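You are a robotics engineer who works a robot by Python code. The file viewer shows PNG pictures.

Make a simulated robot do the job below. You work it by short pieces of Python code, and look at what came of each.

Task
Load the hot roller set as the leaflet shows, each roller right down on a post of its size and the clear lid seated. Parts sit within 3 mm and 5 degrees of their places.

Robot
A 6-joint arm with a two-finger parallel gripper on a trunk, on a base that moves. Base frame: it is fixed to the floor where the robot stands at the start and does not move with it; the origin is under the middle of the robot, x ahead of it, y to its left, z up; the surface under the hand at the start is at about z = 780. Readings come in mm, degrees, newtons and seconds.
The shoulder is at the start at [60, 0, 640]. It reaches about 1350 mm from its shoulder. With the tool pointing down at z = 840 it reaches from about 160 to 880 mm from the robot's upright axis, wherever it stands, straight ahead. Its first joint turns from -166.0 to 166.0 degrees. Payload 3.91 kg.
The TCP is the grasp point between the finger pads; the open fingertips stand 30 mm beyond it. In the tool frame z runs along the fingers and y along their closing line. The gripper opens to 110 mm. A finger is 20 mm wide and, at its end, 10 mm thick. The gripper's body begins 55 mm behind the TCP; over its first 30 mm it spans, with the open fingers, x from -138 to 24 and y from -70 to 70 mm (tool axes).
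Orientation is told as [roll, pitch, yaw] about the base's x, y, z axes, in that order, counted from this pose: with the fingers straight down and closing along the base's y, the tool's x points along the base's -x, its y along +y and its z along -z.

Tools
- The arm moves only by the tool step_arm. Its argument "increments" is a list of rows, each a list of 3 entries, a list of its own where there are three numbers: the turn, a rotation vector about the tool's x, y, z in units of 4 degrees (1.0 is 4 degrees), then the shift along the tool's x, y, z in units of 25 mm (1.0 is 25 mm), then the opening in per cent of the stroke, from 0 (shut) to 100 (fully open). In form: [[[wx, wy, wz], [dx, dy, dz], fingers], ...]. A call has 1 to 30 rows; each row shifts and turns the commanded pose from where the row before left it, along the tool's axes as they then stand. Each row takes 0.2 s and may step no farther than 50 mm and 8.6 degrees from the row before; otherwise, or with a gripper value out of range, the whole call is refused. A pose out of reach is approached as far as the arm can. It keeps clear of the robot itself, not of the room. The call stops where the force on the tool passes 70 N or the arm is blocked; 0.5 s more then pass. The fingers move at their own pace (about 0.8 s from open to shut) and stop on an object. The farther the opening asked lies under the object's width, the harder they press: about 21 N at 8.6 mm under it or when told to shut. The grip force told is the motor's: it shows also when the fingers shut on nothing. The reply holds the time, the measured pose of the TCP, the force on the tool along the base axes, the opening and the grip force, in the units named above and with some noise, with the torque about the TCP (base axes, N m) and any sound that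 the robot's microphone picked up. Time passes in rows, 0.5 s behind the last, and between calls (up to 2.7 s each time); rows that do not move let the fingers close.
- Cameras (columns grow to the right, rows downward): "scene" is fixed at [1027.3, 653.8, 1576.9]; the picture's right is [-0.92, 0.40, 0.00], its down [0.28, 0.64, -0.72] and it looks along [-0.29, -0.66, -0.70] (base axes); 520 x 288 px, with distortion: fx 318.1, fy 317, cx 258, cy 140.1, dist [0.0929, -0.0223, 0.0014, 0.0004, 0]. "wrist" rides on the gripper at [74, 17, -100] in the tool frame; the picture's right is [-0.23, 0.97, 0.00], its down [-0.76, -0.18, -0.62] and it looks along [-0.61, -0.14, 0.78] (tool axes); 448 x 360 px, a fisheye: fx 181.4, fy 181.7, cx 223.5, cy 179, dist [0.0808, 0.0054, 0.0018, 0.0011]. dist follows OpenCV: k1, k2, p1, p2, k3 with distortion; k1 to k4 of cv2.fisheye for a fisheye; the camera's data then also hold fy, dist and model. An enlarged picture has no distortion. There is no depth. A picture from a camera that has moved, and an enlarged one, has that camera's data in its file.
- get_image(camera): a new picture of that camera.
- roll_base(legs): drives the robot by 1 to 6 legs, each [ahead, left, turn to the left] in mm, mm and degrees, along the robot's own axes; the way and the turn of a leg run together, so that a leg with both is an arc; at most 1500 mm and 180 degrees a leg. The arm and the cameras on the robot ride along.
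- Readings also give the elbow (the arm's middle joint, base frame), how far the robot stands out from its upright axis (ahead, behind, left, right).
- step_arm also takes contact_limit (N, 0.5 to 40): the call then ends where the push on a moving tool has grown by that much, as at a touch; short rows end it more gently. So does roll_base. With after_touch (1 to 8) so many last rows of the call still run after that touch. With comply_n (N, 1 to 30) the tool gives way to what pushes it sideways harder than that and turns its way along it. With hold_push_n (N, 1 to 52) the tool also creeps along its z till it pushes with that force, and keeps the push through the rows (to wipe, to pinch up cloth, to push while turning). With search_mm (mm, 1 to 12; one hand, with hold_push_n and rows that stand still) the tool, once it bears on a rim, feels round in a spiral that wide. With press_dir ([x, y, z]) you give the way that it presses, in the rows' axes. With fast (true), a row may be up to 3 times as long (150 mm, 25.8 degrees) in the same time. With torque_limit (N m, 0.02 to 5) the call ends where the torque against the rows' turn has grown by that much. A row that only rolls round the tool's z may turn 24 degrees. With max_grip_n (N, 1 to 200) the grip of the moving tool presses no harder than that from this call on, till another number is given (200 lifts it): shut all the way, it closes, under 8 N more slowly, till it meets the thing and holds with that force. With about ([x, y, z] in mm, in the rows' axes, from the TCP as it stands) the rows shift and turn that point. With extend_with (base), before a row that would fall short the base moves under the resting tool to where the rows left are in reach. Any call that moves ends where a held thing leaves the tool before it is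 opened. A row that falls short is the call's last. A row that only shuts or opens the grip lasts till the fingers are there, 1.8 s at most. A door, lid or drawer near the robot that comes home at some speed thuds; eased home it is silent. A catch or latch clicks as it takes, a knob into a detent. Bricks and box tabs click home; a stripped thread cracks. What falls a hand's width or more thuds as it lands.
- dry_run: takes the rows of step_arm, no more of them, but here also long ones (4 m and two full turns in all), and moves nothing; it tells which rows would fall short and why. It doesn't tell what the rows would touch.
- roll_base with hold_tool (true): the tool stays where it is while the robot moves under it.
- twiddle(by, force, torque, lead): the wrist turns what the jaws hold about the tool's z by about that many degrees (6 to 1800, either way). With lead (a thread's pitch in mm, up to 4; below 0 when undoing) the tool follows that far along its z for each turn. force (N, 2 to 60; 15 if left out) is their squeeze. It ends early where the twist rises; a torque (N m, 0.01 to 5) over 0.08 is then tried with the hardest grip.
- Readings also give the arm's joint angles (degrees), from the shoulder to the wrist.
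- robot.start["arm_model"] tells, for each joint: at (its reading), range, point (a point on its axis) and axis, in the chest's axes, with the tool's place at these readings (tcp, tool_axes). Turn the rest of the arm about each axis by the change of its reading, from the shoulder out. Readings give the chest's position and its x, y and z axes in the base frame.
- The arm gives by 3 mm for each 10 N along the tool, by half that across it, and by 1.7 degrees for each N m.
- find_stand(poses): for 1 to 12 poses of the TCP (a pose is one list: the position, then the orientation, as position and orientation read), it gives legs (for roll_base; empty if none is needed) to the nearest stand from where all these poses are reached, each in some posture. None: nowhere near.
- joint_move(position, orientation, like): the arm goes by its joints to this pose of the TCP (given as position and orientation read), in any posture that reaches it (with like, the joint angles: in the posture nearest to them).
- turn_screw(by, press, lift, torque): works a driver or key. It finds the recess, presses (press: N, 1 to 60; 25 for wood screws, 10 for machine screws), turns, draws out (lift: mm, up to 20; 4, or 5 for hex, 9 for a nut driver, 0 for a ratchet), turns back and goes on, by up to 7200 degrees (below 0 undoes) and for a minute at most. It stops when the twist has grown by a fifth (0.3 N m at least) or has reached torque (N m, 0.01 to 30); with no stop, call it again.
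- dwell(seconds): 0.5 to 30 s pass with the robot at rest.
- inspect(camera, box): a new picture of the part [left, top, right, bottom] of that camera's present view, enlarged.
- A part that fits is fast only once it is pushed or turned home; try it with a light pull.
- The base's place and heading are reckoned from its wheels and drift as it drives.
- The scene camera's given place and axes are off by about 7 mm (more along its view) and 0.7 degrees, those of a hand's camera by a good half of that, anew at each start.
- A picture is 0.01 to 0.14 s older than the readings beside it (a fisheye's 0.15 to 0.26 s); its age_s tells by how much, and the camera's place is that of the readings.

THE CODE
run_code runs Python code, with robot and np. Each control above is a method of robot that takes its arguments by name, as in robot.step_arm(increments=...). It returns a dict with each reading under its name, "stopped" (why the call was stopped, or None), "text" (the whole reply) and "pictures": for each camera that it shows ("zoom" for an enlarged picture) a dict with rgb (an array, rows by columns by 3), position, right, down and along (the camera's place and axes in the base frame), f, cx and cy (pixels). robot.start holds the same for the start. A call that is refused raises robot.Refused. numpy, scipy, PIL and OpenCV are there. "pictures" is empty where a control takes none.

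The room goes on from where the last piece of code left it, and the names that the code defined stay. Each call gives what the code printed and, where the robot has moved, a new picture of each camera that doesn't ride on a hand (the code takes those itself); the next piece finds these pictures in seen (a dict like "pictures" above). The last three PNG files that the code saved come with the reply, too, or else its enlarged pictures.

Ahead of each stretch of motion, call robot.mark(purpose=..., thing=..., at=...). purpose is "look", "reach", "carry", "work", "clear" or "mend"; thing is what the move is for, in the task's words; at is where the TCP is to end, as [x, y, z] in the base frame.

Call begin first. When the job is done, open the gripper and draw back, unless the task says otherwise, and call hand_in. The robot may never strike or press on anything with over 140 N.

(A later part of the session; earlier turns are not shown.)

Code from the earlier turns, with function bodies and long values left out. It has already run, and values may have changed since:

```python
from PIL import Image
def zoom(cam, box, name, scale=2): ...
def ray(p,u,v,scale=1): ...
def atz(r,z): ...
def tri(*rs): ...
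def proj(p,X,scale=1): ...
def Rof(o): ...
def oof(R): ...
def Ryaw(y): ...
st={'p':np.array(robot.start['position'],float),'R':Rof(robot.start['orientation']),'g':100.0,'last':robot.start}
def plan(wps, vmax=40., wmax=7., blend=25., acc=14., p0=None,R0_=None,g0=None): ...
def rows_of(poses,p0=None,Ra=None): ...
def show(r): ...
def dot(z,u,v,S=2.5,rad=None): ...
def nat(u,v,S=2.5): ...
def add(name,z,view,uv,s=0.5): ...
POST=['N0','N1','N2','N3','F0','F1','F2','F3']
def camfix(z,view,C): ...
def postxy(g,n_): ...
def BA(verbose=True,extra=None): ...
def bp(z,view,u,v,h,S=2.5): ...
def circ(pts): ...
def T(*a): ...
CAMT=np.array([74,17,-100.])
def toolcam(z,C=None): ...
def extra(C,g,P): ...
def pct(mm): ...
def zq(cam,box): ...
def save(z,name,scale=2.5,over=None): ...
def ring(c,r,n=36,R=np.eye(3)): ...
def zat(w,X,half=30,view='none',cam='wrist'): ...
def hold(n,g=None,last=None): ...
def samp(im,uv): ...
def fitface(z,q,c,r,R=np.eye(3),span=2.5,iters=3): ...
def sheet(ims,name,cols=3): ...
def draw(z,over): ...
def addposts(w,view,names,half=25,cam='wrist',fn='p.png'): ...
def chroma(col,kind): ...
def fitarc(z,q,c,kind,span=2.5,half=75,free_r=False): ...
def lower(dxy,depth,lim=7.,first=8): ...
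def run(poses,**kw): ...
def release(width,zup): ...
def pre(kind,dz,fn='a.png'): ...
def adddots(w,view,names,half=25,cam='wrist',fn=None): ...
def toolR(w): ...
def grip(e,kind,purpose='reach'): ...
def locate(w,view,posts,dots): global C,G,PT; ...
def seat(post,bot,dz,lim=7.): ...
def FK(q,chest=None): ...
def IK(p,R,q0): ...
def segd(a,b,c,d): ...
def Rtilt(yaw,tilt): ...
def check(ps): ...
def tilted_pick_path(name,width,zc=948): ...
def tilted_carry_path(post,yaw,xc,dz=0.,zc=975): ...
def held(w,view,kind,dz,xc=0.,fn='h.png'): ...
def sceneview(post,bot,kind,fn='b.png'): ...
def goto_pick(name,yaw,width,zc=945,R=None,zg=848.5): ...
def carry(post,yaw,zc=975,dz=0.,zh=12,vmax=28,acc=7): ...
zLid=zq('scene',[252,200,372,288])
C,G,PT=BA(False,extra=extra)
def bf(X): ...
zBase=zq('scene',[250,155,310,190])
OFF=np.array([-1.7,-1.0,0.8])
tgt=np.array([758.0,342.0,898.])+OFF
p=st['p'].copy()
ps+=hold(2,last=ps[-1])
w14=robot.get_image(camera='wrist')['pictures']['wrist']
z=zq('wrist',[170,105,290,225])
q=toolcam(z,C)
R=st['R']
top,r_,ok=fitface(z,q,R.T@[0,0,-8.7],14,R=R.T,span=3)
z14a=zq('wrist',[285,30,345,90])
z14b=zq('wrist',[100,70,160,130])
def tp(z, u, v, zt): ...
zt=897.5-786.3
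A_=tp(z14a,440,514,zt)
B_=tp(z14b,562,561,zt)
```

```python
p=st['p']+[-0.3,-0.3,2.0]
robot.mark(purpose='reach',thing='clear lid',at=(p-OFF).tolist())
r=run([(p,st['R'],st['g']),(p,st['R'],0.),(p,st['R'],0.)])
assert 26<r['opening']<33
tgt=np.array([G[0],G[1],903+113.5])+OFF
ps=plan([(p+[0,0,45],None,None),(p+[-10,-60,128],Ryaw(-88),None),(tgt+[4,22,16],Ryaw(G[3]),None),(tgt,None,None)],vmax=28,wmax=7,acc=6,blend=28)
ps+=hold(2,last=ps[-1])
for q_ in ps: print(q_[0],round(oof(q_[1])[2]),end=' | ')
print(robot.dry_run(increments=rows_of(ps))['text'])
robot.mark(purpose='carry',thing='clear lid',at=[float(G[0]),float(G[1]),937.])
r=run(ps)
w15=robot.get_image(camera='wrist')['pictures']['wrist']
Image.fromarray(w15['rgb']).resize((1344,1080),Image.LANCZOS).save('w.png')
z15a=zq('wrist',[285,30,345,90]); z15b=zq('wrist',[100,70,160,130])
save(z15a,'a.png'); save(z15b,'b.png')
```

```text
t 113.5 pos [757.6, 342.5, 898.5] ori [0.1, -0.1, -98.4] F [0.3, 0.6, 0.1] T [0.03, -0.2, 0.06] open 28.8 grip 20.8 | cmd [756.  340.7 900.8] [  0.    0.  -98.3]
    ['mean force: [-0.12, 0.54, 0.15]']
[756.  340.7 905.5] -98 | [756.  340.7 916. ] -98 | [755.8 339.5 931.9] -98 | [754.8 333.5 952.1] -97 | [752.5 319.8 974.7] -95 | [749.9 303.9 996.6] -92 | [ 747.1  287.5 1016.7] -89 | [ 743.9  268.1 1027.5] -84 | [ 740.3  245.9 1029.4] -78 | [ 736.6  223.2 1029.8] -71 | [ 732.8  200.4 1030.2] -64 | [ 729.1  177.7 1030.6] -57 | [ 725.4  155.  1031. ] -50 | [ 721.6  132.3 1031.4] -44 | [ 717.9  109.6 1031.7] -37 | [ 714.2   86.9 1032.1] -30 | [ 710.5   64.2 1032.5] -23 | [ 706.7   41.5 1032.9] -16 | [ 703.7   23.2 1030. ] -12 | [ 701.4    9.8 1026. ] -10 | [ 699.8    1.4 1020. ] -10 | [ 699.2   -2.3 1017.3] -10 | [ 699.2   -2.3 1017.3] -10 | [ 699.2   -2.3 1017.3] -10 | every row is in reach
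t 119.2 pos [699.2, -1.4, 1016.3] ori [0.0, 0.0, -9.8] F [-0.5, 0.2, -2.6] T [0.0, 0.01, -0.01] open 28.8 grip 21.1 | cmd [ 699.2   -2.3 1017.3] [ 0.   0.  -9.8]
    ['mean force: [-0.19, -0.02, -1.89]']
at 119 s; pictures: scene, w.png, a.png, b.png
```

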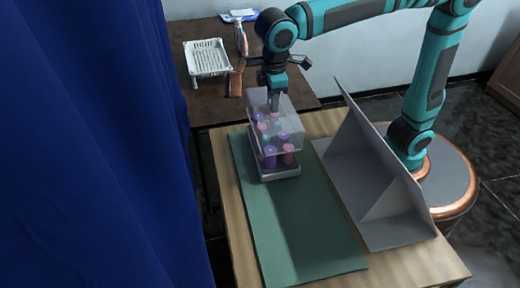

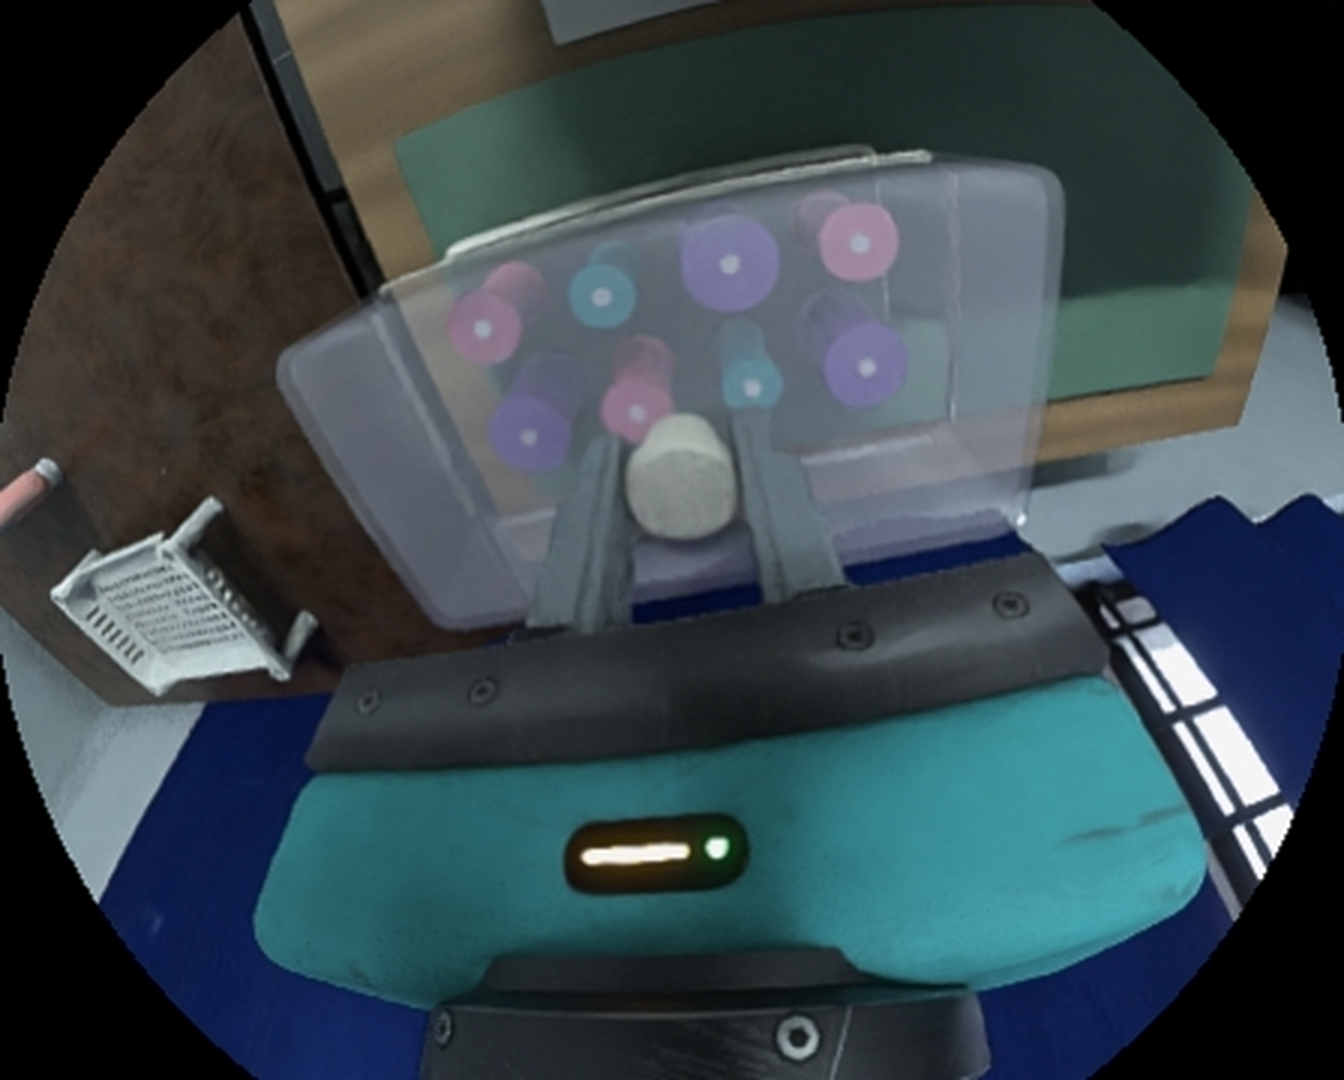

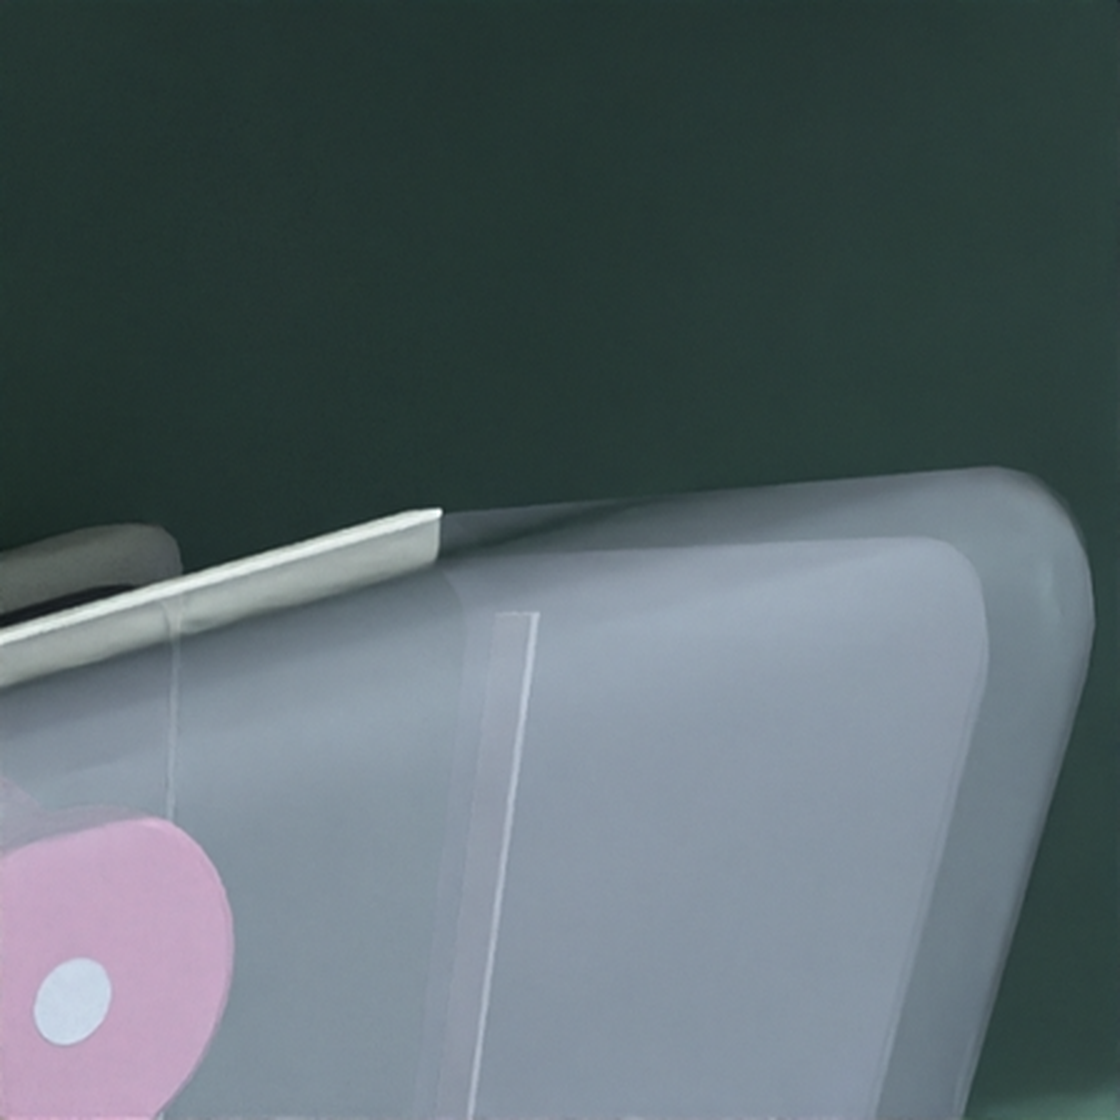

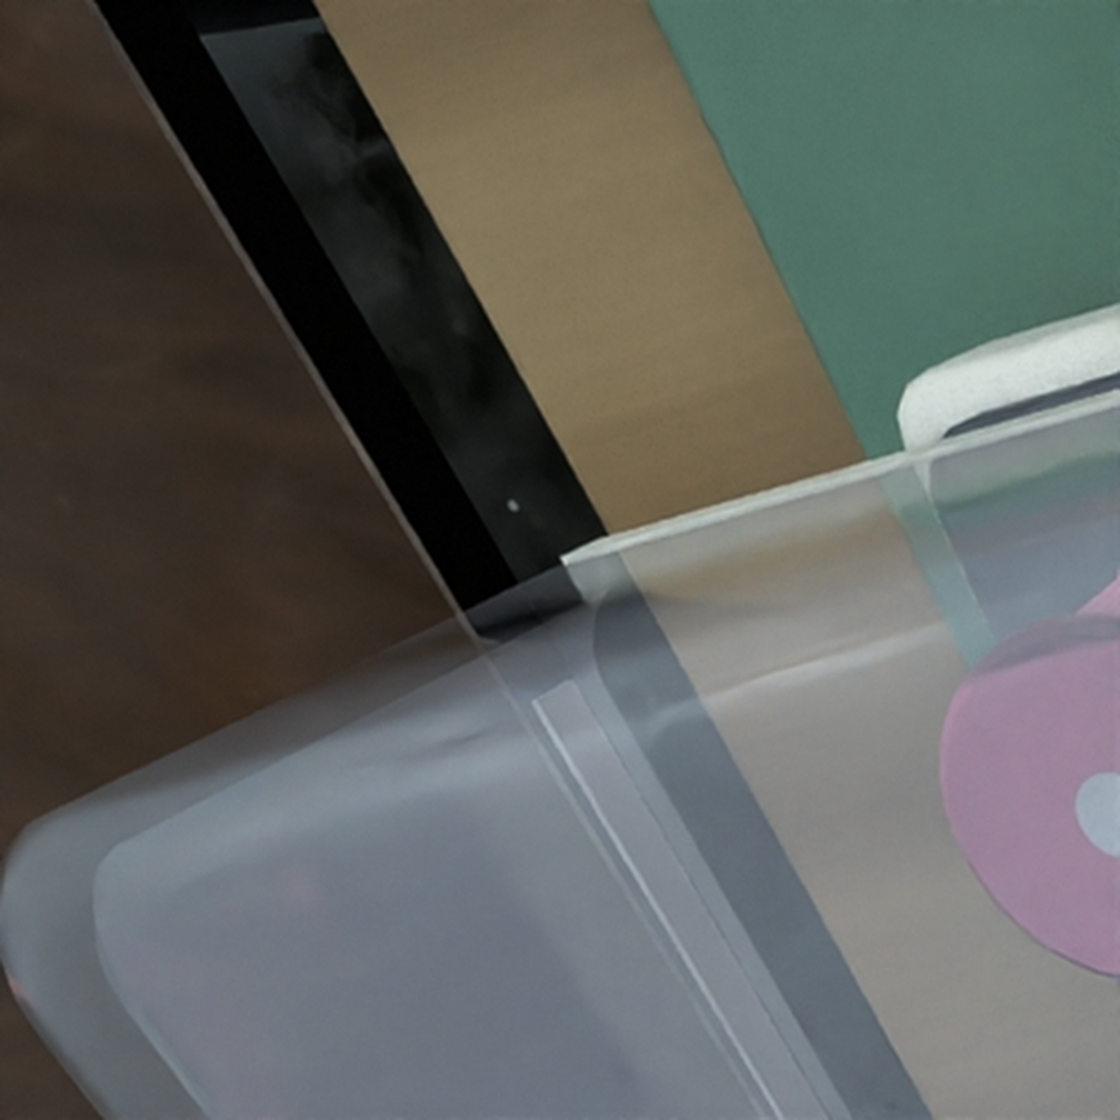

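```python
for n_ in ['N0','F0','F1','F2']: PT['s'+n_]=PT[n_]+[0,0,11.9]
adddots(w15,15,['sN0','sN1','sN2','sN3','sF0','sF1','sF2','sF3'],half=20,fn='p.png')
C,G,PT=BA(False,extra=extra)
with np.printoptions(precision=2):
    print(C[15],G)
    for n_ in POST: print(n_,PT['s'+n_]-PT[n_])
z15c=zq('wrist',[285,120,335,170]); z15d=zq('wrist',[140,145,190,195])
save(z15c,'a.png',2.5); save(z15d,'b.png',2.5)
```

```text
sN0 [0.43 1.24 0.  ] 3.99 1.0
sN1 [0.71 1.11 0.  ] 4.0 1.0
sN2 [0.8 1.4 0. ] 4.0 1.0
sN3 [0.75 1.61 0.  ] 3.99 1.0
sF0 [0.89 1.51 0.  ] 4.0 1.0
sF1 [1.33 1.68 0.  ] 3.99 1.0
sF2 [0.75 1.79 0.  ] 3.99 1.0
sF3 [0.77 1.56 0.  ] 4.0 1.0
code10:81: RuntimeWarning: invalid value encountered in sqrt
  cov=np.linalg.inv(s.jac.T@s.jac); sd=np.sqrt(np.diag(cov))
[-0.48 -1.06 -0.37 -0.02  0.01 -0.05] [700.82  -1.09 881.62  -9.81  53.93  55.93]
N0 [-0.41  0.06 11.89]
N1 [ 0.64 -0.06 11.96]
N2 [-0.33  0.52 12.03]
N3 [ 0.17  0.25 11.91]
F0 [ 6.69 -8.27 -5.59]
F1 [-6.01  4.19 27.06]
F2 [-3.17  0.49 18.49]
F3 [-0.21 -0.58 11.94]
at 119 s; pictures: p.png, a.png, b.png
```

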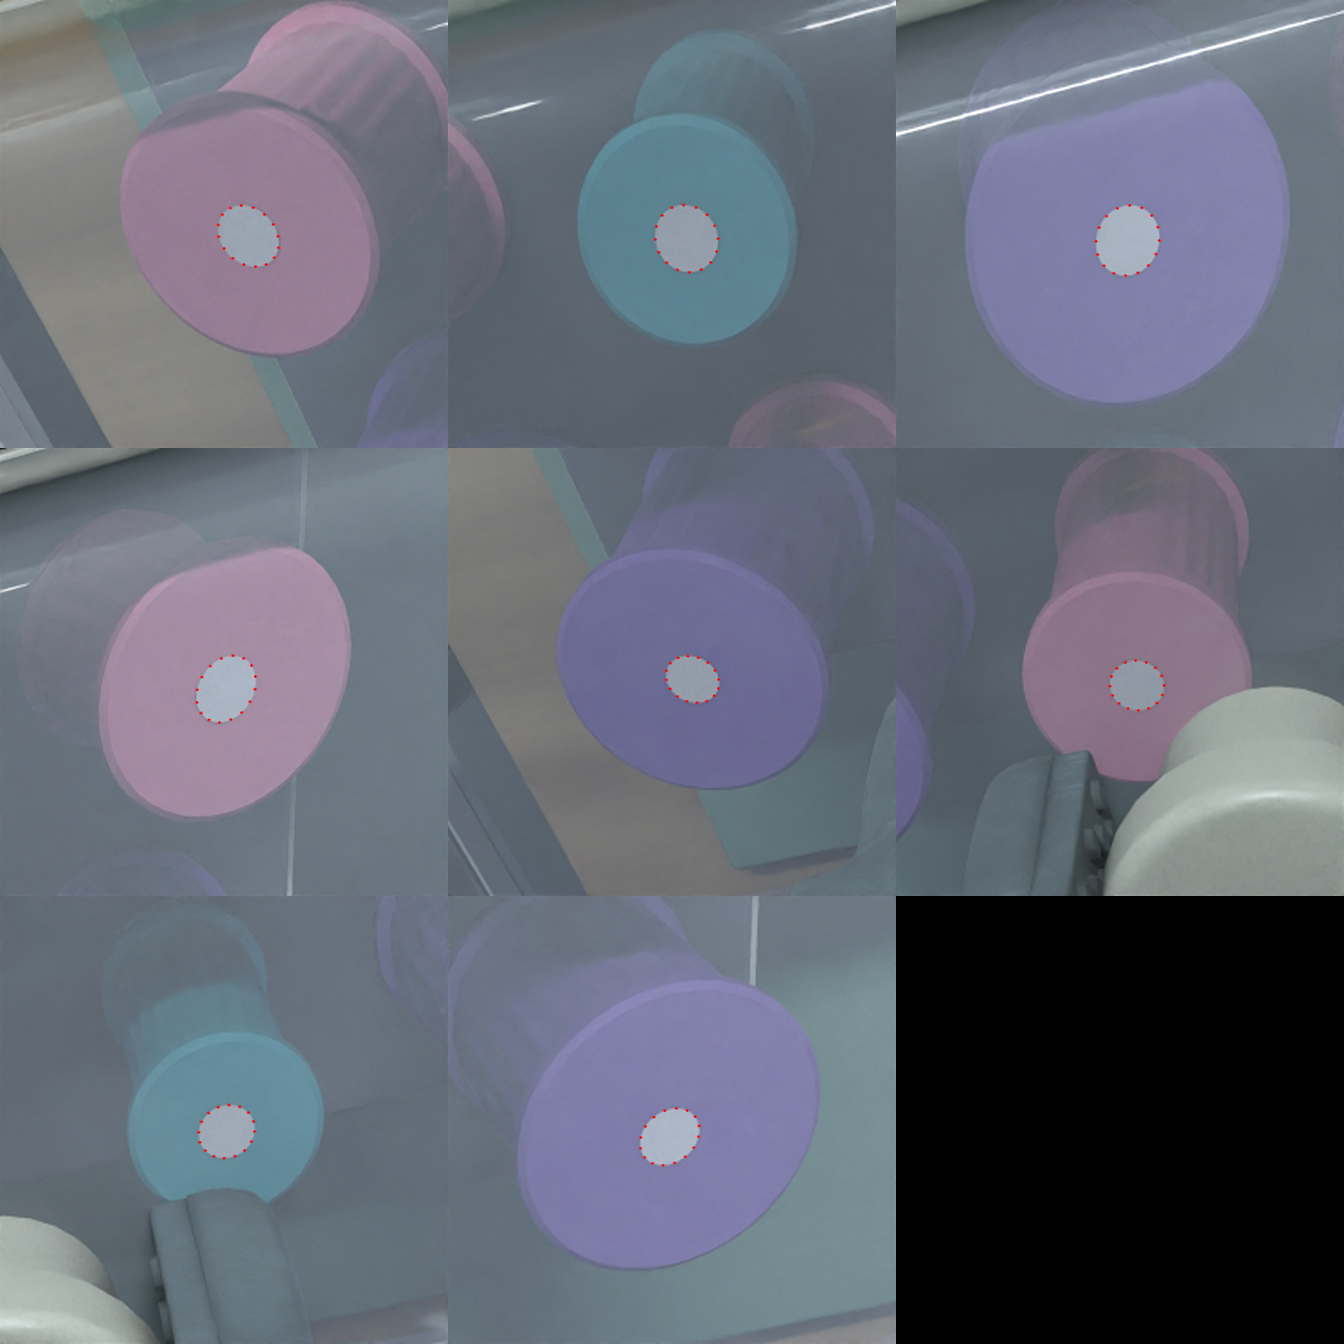

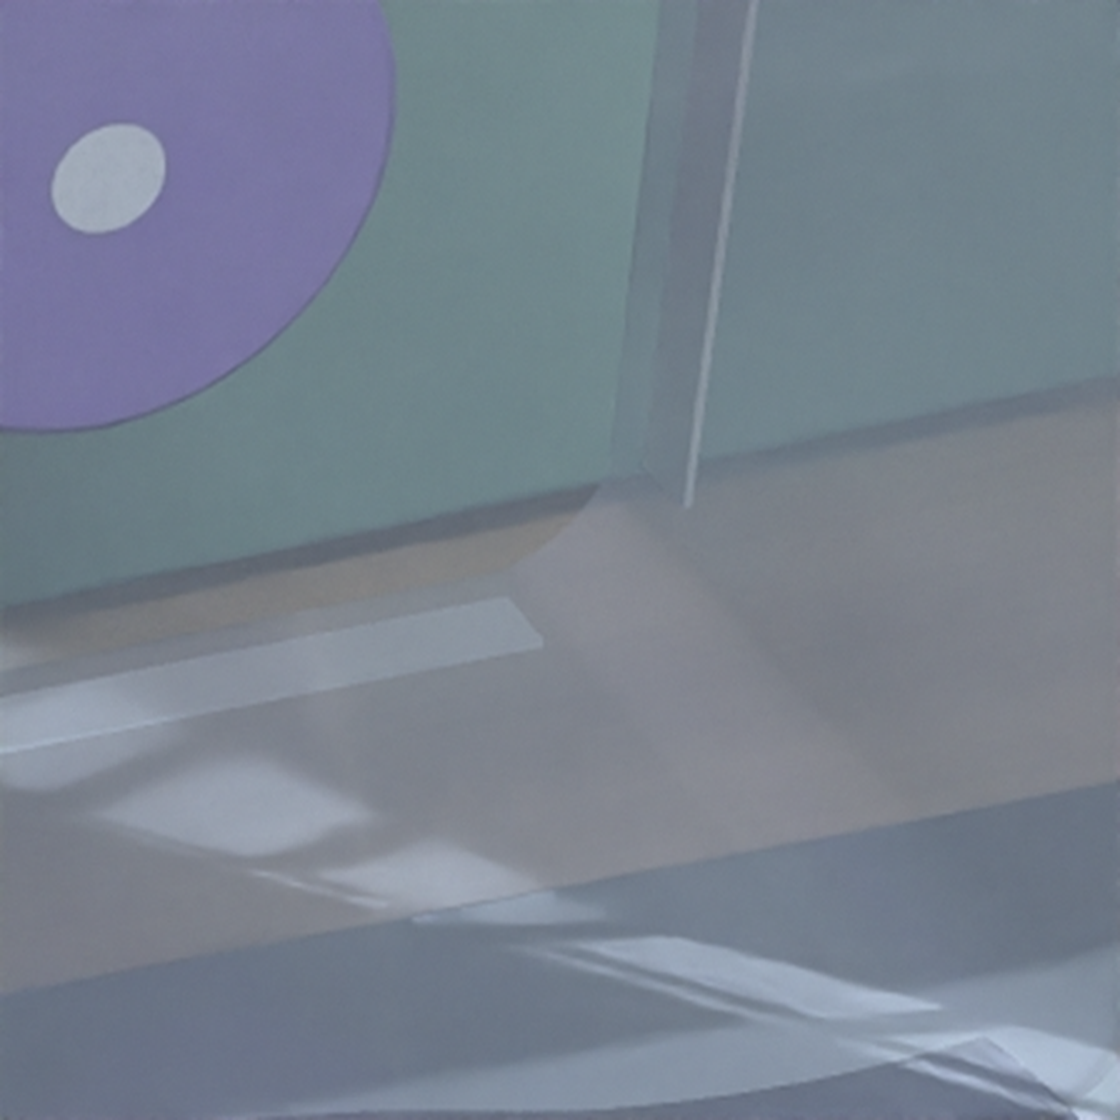

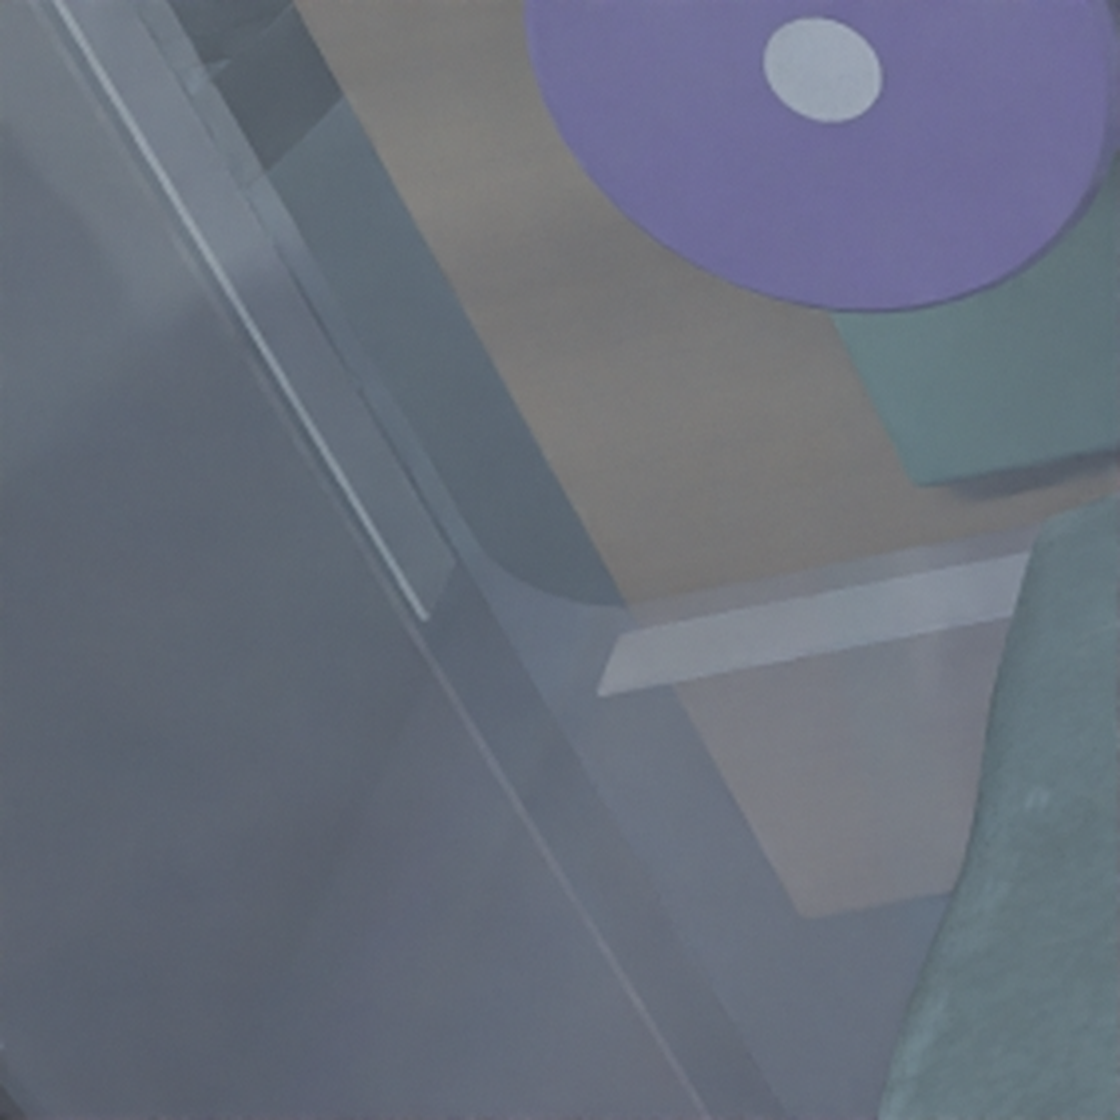

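```python
for n_ in ['F0','F1','F2']: PT['s'+n_]=PT[n_]+[0,0,11.9]
Ra=toolR(w15); tcp=np.array(w15['position'])+C[15][:3]-Ra@CAMT; print('tcp',tcp,oof(Ra),'cmd-tcp',st['p']-tcp)
with np.printoptions(precision=2):
  for zt in (103.5,105,106.5):
    E=np.array([tp(z15a,537,614,zt),tp(z15b,533,703,zt),tp(z15c,689,507,zt),tp(z15d,428,620,zt)])
    F_=np.array([tp(z15c,542,645,zt),tp(z15d,598,695,zt)])
    print(zt,E[:,:2].ravel(),'centre',E.mean(0),'far',F_[:,:2].ravel())
  A_=tp(z15a,442,509,111.5); B_=tp(z15b,560,558,111.5); print(A_,B_,np.degrees(np.arctan2((A_-B_)[0],(A_-B_)[1])))
  W=lambda z,u,v,h: bf(bp(z,15,u,v,h))
  h=tcp[2]-105
  E=np.array([W(z15a,537,614,h),W(z15b,533,703,h),W(z15c,689,507,h),W(z15d,428,620,h)]); print('base frame (u,n)',E,E.mean(0))
  print(W(z15a,442,509,tcp[2]-111.5),W(z15b,560,558,tcp[2]-111.5))
  print('plate near edge',W(z15a,0,600,823.5),W(z15a,100,586,823.5),W(z15b,975,418,823.5),W(z15b,1119,373,823.5))
z=zq('wrist',[200,125,255,185]); q=toolcam(z,C)
top,r_,ok=fitface(z,q,[0,0,8.7],14.8,span=2); print('knob',top,r_,ok)
zs=zq('scene',[235,80,320,190]); qs=camfix(zs,'s',C)
th=np.radians(G[3]); uu=np.array([-np.sin(th),np.cos(th),0]); nn=np.array([np.cos(th),np.sin(th),0])
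def rect(c,a,b,n=12): return np.array([c+uu*a*s+nn*b*t for s in np.linspace(-1,1,2*n) for t in(-1,1)]+[c+uu*a*s+nn*b*t for t in np.linspace(-1,1,n) for s in(-1,1)])
save(zs,'a.png',over=[(proj(qs,rect(np.array([G[0],G[1],tcp[2]-111.5]),119.8,62.2)),(0,255,0))])
```

```text
tcp [ 700.9   -1.8 1015.7] [ 0.  -0.1 -9.7] cmd-tcp [-1.7 -0.5  1.6]
103.5 [  53.13  116.08   53.02 -117.05  -52.9   115.91  -53.14 -116.58] centre [  0.03  -0.41 103.5 ] far [ -62.01  106.69  -62.17 -107.78]
105 [  52.96  116.8    52.85 -118.    -53.84  116.63  -54.07 -117.53] centre [ -0.52  -0.52 105.  ] far [ -63.01  107.35  -63.17 -108.66]
106.5 [  52.79  117.53   52.67 -118.94  -54.77  117.36  -55.01 -118.47] centre [ -1.08  -0.63 106.5 ] far [ -64.01  108.01  -64.17 -109.54]
[ 61.9  110.56 111.5 ] [  61.91 -112.62  111.5 ] -0.004110779894504251
base frame (u,n) [[ 115.9  -52.8]
 [-118.8  -52.4]
 [ 115.9   54.1]
 [-118.4   54.6]] [-1.35  0.88]
[109.6 -61.7] [-113.5  -61.4]
plate near edge [ 92.7 -59.6] [104.8 -58.1] [-105.9  -57.6] [-87.9 -57.9]
knob [-0.4 -0.3  8.7] 14.584554053842345 0.5625
at 119 s; pictures: a.png
```

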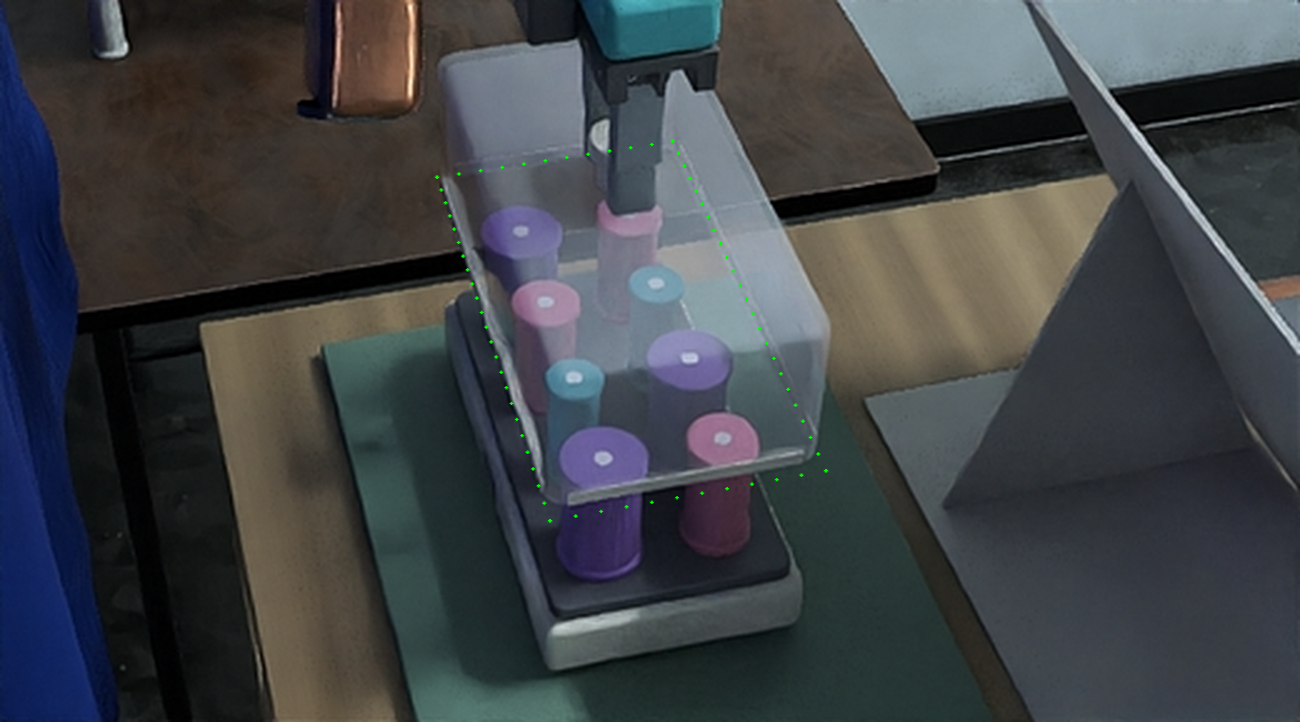

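```python
zs=zq('scene',[262,140,312,168]); qs=camfix(zs,'s',C)
c=np.array([G[0],G[1],0])+uu*-1.35+nn*0.8
save(zs,'a.png',over=[(proj(qs,rect(c+[0,0,tcp[2]-111.5],116.5,61.3)),(0,255,0)),(proj(qs,rect(c+[0,0,tcp[2]-105],117.4,62.5)),(255,0,0))])
qs=camfix(zLid,'s',C)
th2=np.radians(-98.3); u2=np.array([-np.sin(th2),np.cos(th2),0]); n2=np.array([np.cos(th2),np.sin(th2),0])
def rect2(c,a,b,n=12): return np.array([c+u2*a*s+n2*b*t for s in np.linspace(-1,1,2*n) for t in(-1,1)]+[c+u2*a*s+n2*b*t for t in np.linspace(-1,1,n) for s in(-1,1)])
save(zLid,'b.png',over=[(proj(qs,rect2(np.array([757.6,342.0,786]),116.5,61.3)),(0,255,0)),(proj(qs,rect2(np.array([757.6,342.0,792.5]),117.4,62.5)),(255,0,0))])
```

```text
at 119 s; pictures: a.png, b.png
```

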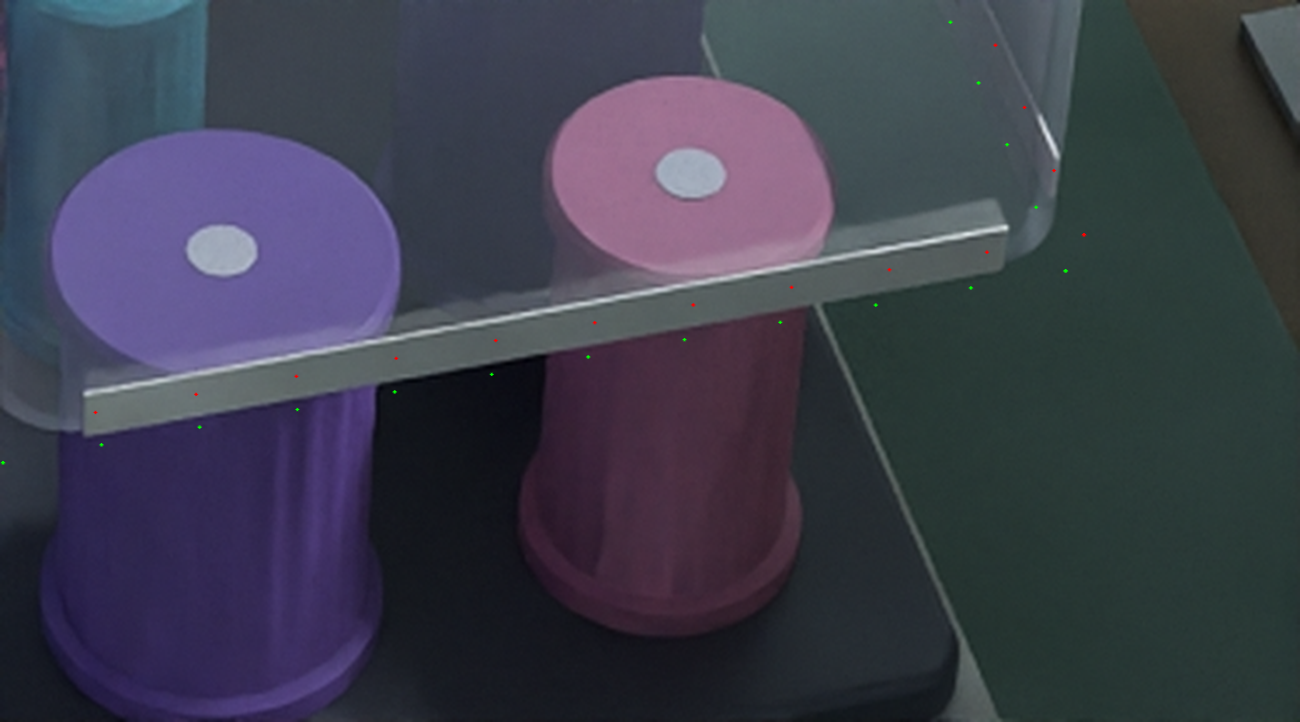

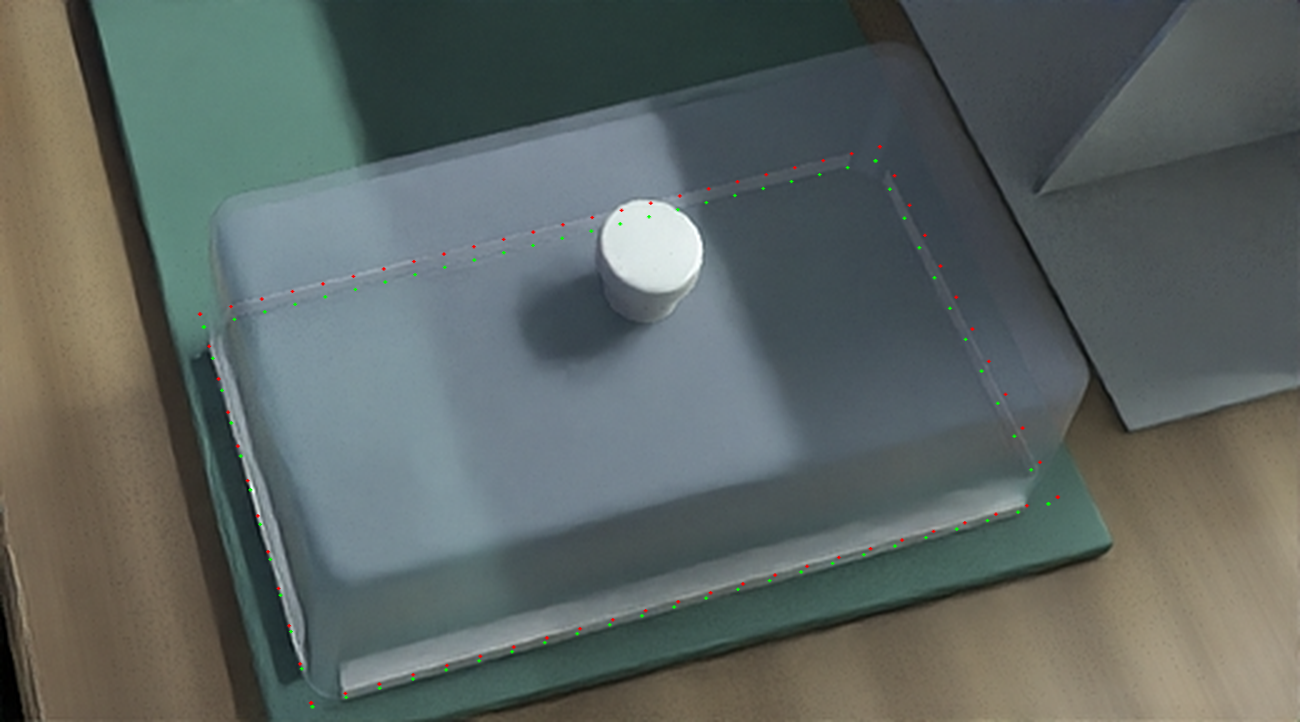

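```python
with np.printoptions(precision=2):
    hs=[]
    for a,b in [((zs,'s',84,392),(z15c,15,689,507)),((zs,'s',1008,227),(z15a,15,537,614)),((zs,'s',1058,158),(z15a,15,442,509))]:
        X,e_=T(a,b); print(bf(X),X[2],tcp[2]-X[2],e_); hs.append(X[2])
    h=np.mean(hs)
    E=np.array([W(z15a,537,614,h),W(z15b,533,703,h),W(z15c,689,507,h),W(z15d,428,620,h)]); print('ends',E,E.mean(0))
    E2=np.array([W(z15a,442,509,h),W(z15b,560,558,h),W(z15c,542,645,h),W(z15d,598,695,h)]); print('sides',E2,E2.mean(0))
```

```text
[114.8  52.8] 912.8315641463519 102.82354528968006 [0.1, 0.1]
[114.8 -53. ] 912.7893448429314 102.8657645931005 [0.0, 0.0]
[105.9 -62.1] 912.5601362522896 103.09497318374235 [0.1, 0.1]
ends [[ 114.9  -53. ]
 [-117.5  -52.6]
 [ 114.9   52.8]
 [-117.1   53.3]] [-1.2   0.12]
sides [[ 105.8  -62.3]
 [-108.5  -62. ]
 [ 105.7   61.9]
 [-108.3   62.3]] [-1.32 -0.03]
at 119 s; pictures: none, as the robot has not moved
```

```python
p=st['p']+uu*1.25; Rl=Ryaw(oof(st['R'])[2]-0.1)
robot.mark(purpose='carry',thing='clear lid',at=[float(G[0]),float(G[1]),933.5])
ps=plan([(p-[0,0,10],Rl,None),(p-[0,0,64],None,None)],vmax=16,acc=5,blend=4)
r=run(ps)
assert r['stopped'] is None and abs(r['force'][2]+1.9)<3
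p=st['p'].copy()
r=run([(p-[0,0,z_],st['R'],st['g']) for z_ in (4,8,11,13.5,16,18,20,22,24)],contact_limit=8)
zs2=zq('scene',[250,152,310,186]); save(zs2,'a.png')
w16=robot.get_image(camera='wrist')['pictures']['wrist']
Image.fromarray(w16['rgb']).resize((1344,1080),Image.LANCZOS).save('w.png')
print(np.array(w16['position'])-toolR(w16)@CAMT)
```

```text
t 121.0 pos [698.9, 0.1, 951.3] ori [0.0, 0.0, -9.8] F [0.0, -0.8, -2.9] T [-0.01, -0.02, -0.03] open 28.8 grip 21.3 | cmd [699.4  -1.1 953.3] [ 0.   0.  -9.9]
t 123.5 pos [700.2, 0.5, 932.8] ori [-0.1, -0.1, -9.8] F [0.4, -0.7, -1.5] T [-0.07, 0.02, -0.02] open 28.8 grip 21.2 | cmd [699.4  -1.1 933.6] [ 0.   0.  -9.9]
    ["stopped in row 9: the force on the tool changed by as much as was asked; the commanded pose now lies on the row's line, as far along as the tool got"]
[700.9   0.8 934.1]
at 123 s; pictures: scene, a.png, w.png
```

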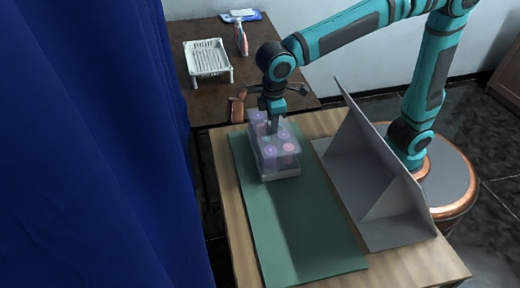

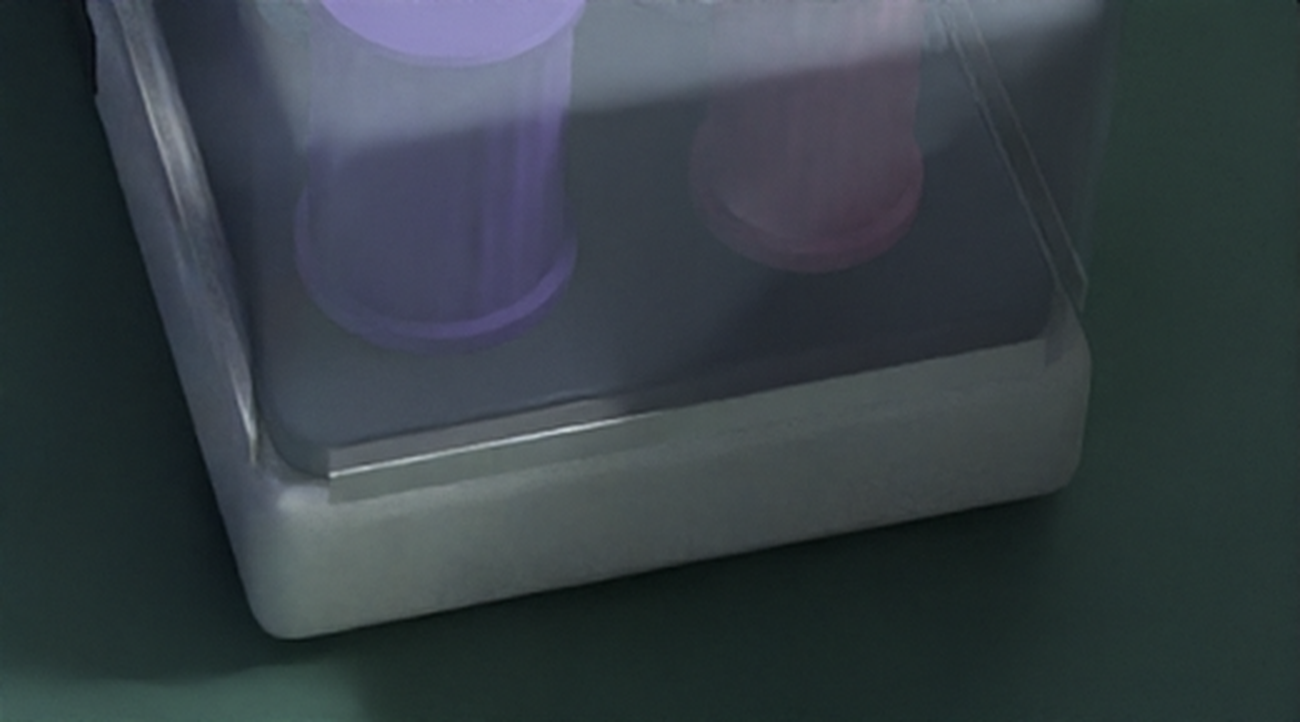

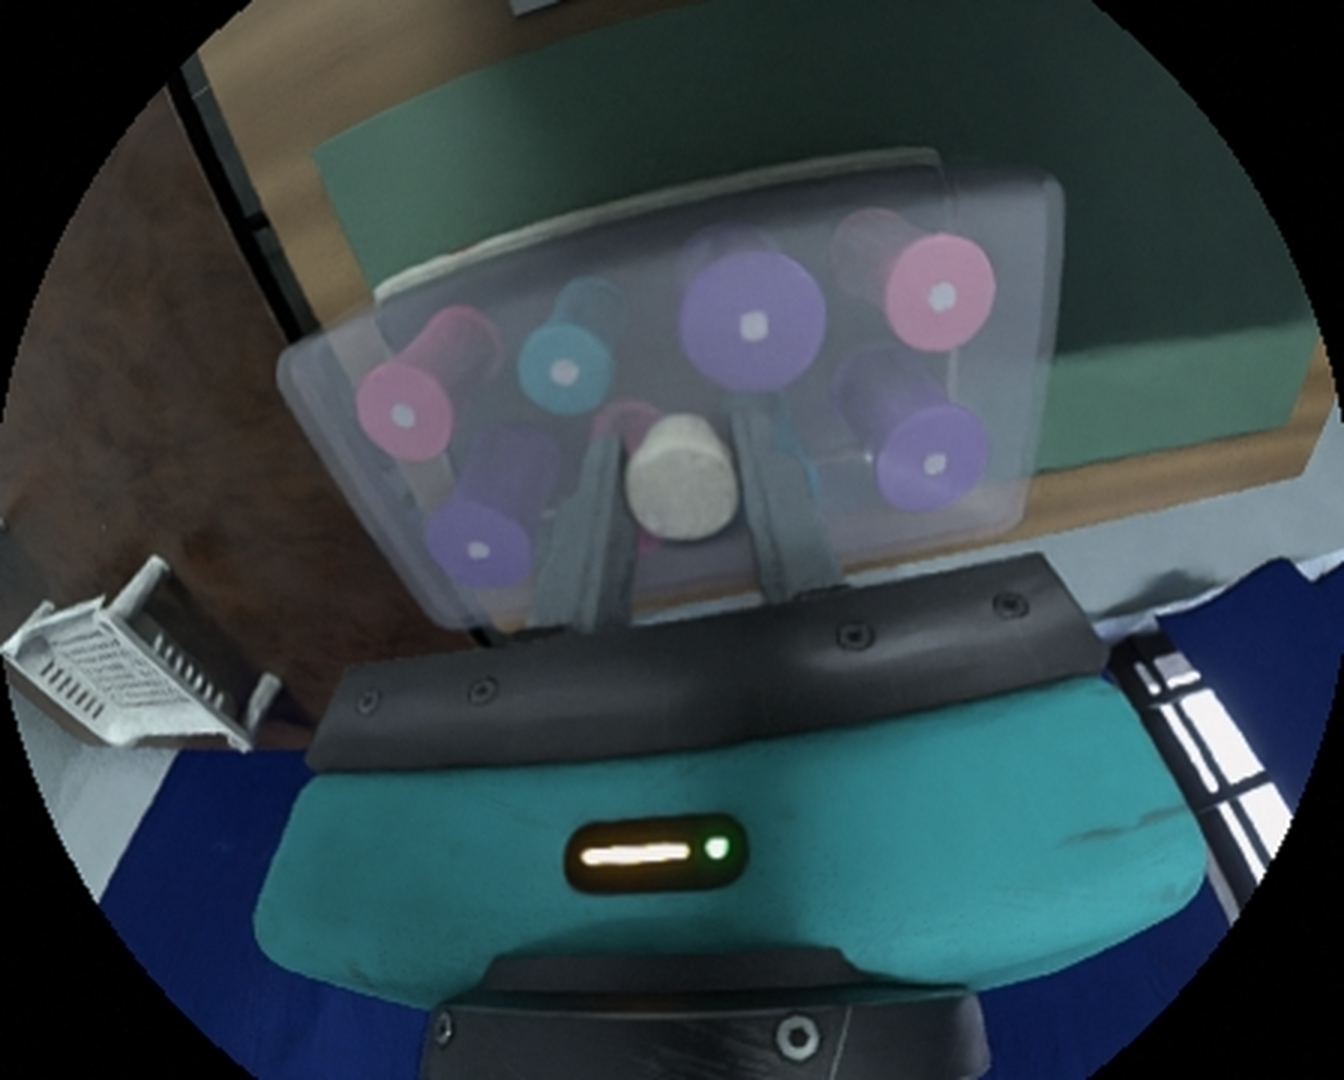

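```python
robot.mark(purpose='work',thing='clear lid',at=[float(G[0]),float(G[1]),933.])
r=run(hold(6),hold_push_n=15)
w17=robot.get_image(camera='wrist')['pictures']['wrist']
print(np.array(w17['position'])-toolR(w17)@CAMT)
zs3=zq('scene',[250,152,310,186]); save(zs3,'a.png')
```

```text
t 124.8 pos [699.8, 0.2, 932.8] ori [0.0, -0.3, -9.8] F [-0.1, -0.8, 12.3] T [-0.02, -0.01, 0.08] open 28.8 grip 21.2 | cmd [699.4  -1.1 933.6] [ 0.   0.  -9.9]
    ['mean force: [0.5, -0.61, 11.17]']
[701.   -0.5 933.4]
at 125 s; pictures: scene, a.png
```

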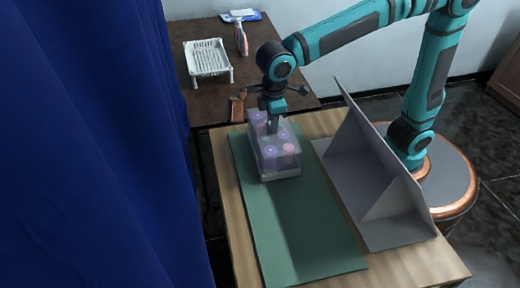

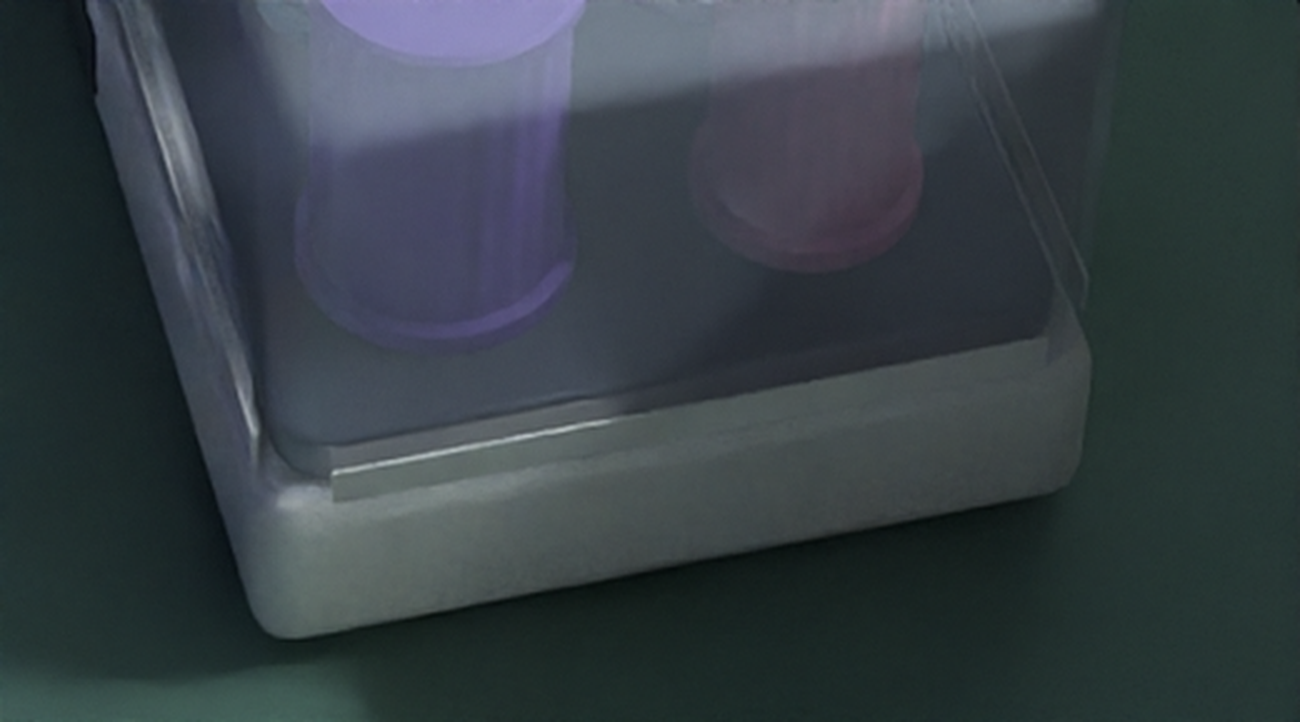

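```python
def onplane(z,u_,v_,uval):
    o,d=ray(camfix(z,'s',C),u_,v_,2.5); c0=np.array([G[0],G[1],0]); t=(uval-(o-c0)@uu)/(d@uu); X=o+d*t; return bf(X),round(X[2],1)
print('plate foot',onplane(zBase,350,399,111.7),onplane(zBase,1005,273,111.7))
print('plate top',onplane(zBase,350,372,110.7),onplane(zBase,1000,250,110.7))
print('lid rim top',onplane(zs3,333,472,116.1),'rim bottom',onplane(zs3,333,503,116.1),onplane(zs3,1046,366,116.1))
print('hover rim top/bottom',onplane(zs,84,392,114.9),onplane(zs,84,437,114.9))
```

```text
plate foot (array([111.7,  49.7]), np.float64(823.5)) (array([111.7, -50.5]), np.float64(824.0))
plate top (array([110.7,  49.5]), np.float64(828.5)) (array([110.7, -49.7]), np.float64(828.3))
lid rim top (array([116.1,  52.1]), np.float64(829.9)) rim bottom (array([116.1,  52. ]), np.float64(823.0)) (array([116.1, -53.8]), np.float64(823.3))
hover rim top/bottom (array([114.9,  52.9]), np.float64(913.0)) (array([114.9,  52.9]), np.float64(905.6))
at 125 s; pictures: none, as the robot has not moved
```

```python
p=st['p'].copy()
robot.mark(purpose='clear',thing='clear lid',at=[701.,0.,1060.])
r=run([(p+[0,0,3.5],st['R'],0.),(p+[0,0,3.5],st['R'],pct(50))])
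ps=plan([(p+[0,0,45],None,pct(60)),(p+[0,0,122],None,100)],vmax=28,acc=8,blend=10); ps+=hold(2,last=ps[-1])
r=run(ps)
w18=robot.get_image(camera='wrist')['pictures']['wrist']
zf=zq('wrist',[140,35,310,165]); save(zf,'a.png')
zg=zq('scene',[228,95,318,188]); save(zg,'b.png')
zh=zq('scene',[250,152,310,186]); save(zh,'c.png')
```

```text
t 125.5 pos [699.8, 0.6, 932.5] ori [0.0, -0.2, -9.8] F [-1.3, -0.5, 5.2] T [0.01, 0.05, 0.02] open 49.9 grip 0.1 | cmd [699.4  -1.1 937.1] [ 0.   0.  -9.9]
t 127.7 pos [701.1, 1.5, 1048.4] ori [0.0, 0.0, -10.2] F [0.2, 0.2, -0.4] T [0.01, 0.02, 0.02] open 109.7 grip 0.0 | cmd [ 699.4   -1.1 1055.6] [ 0.   0.  -9.9]
    ['mean force: [0.05, 0.07, 0.26]']
at 128 s; pictures: scene, a.png, b.png, c.png
```

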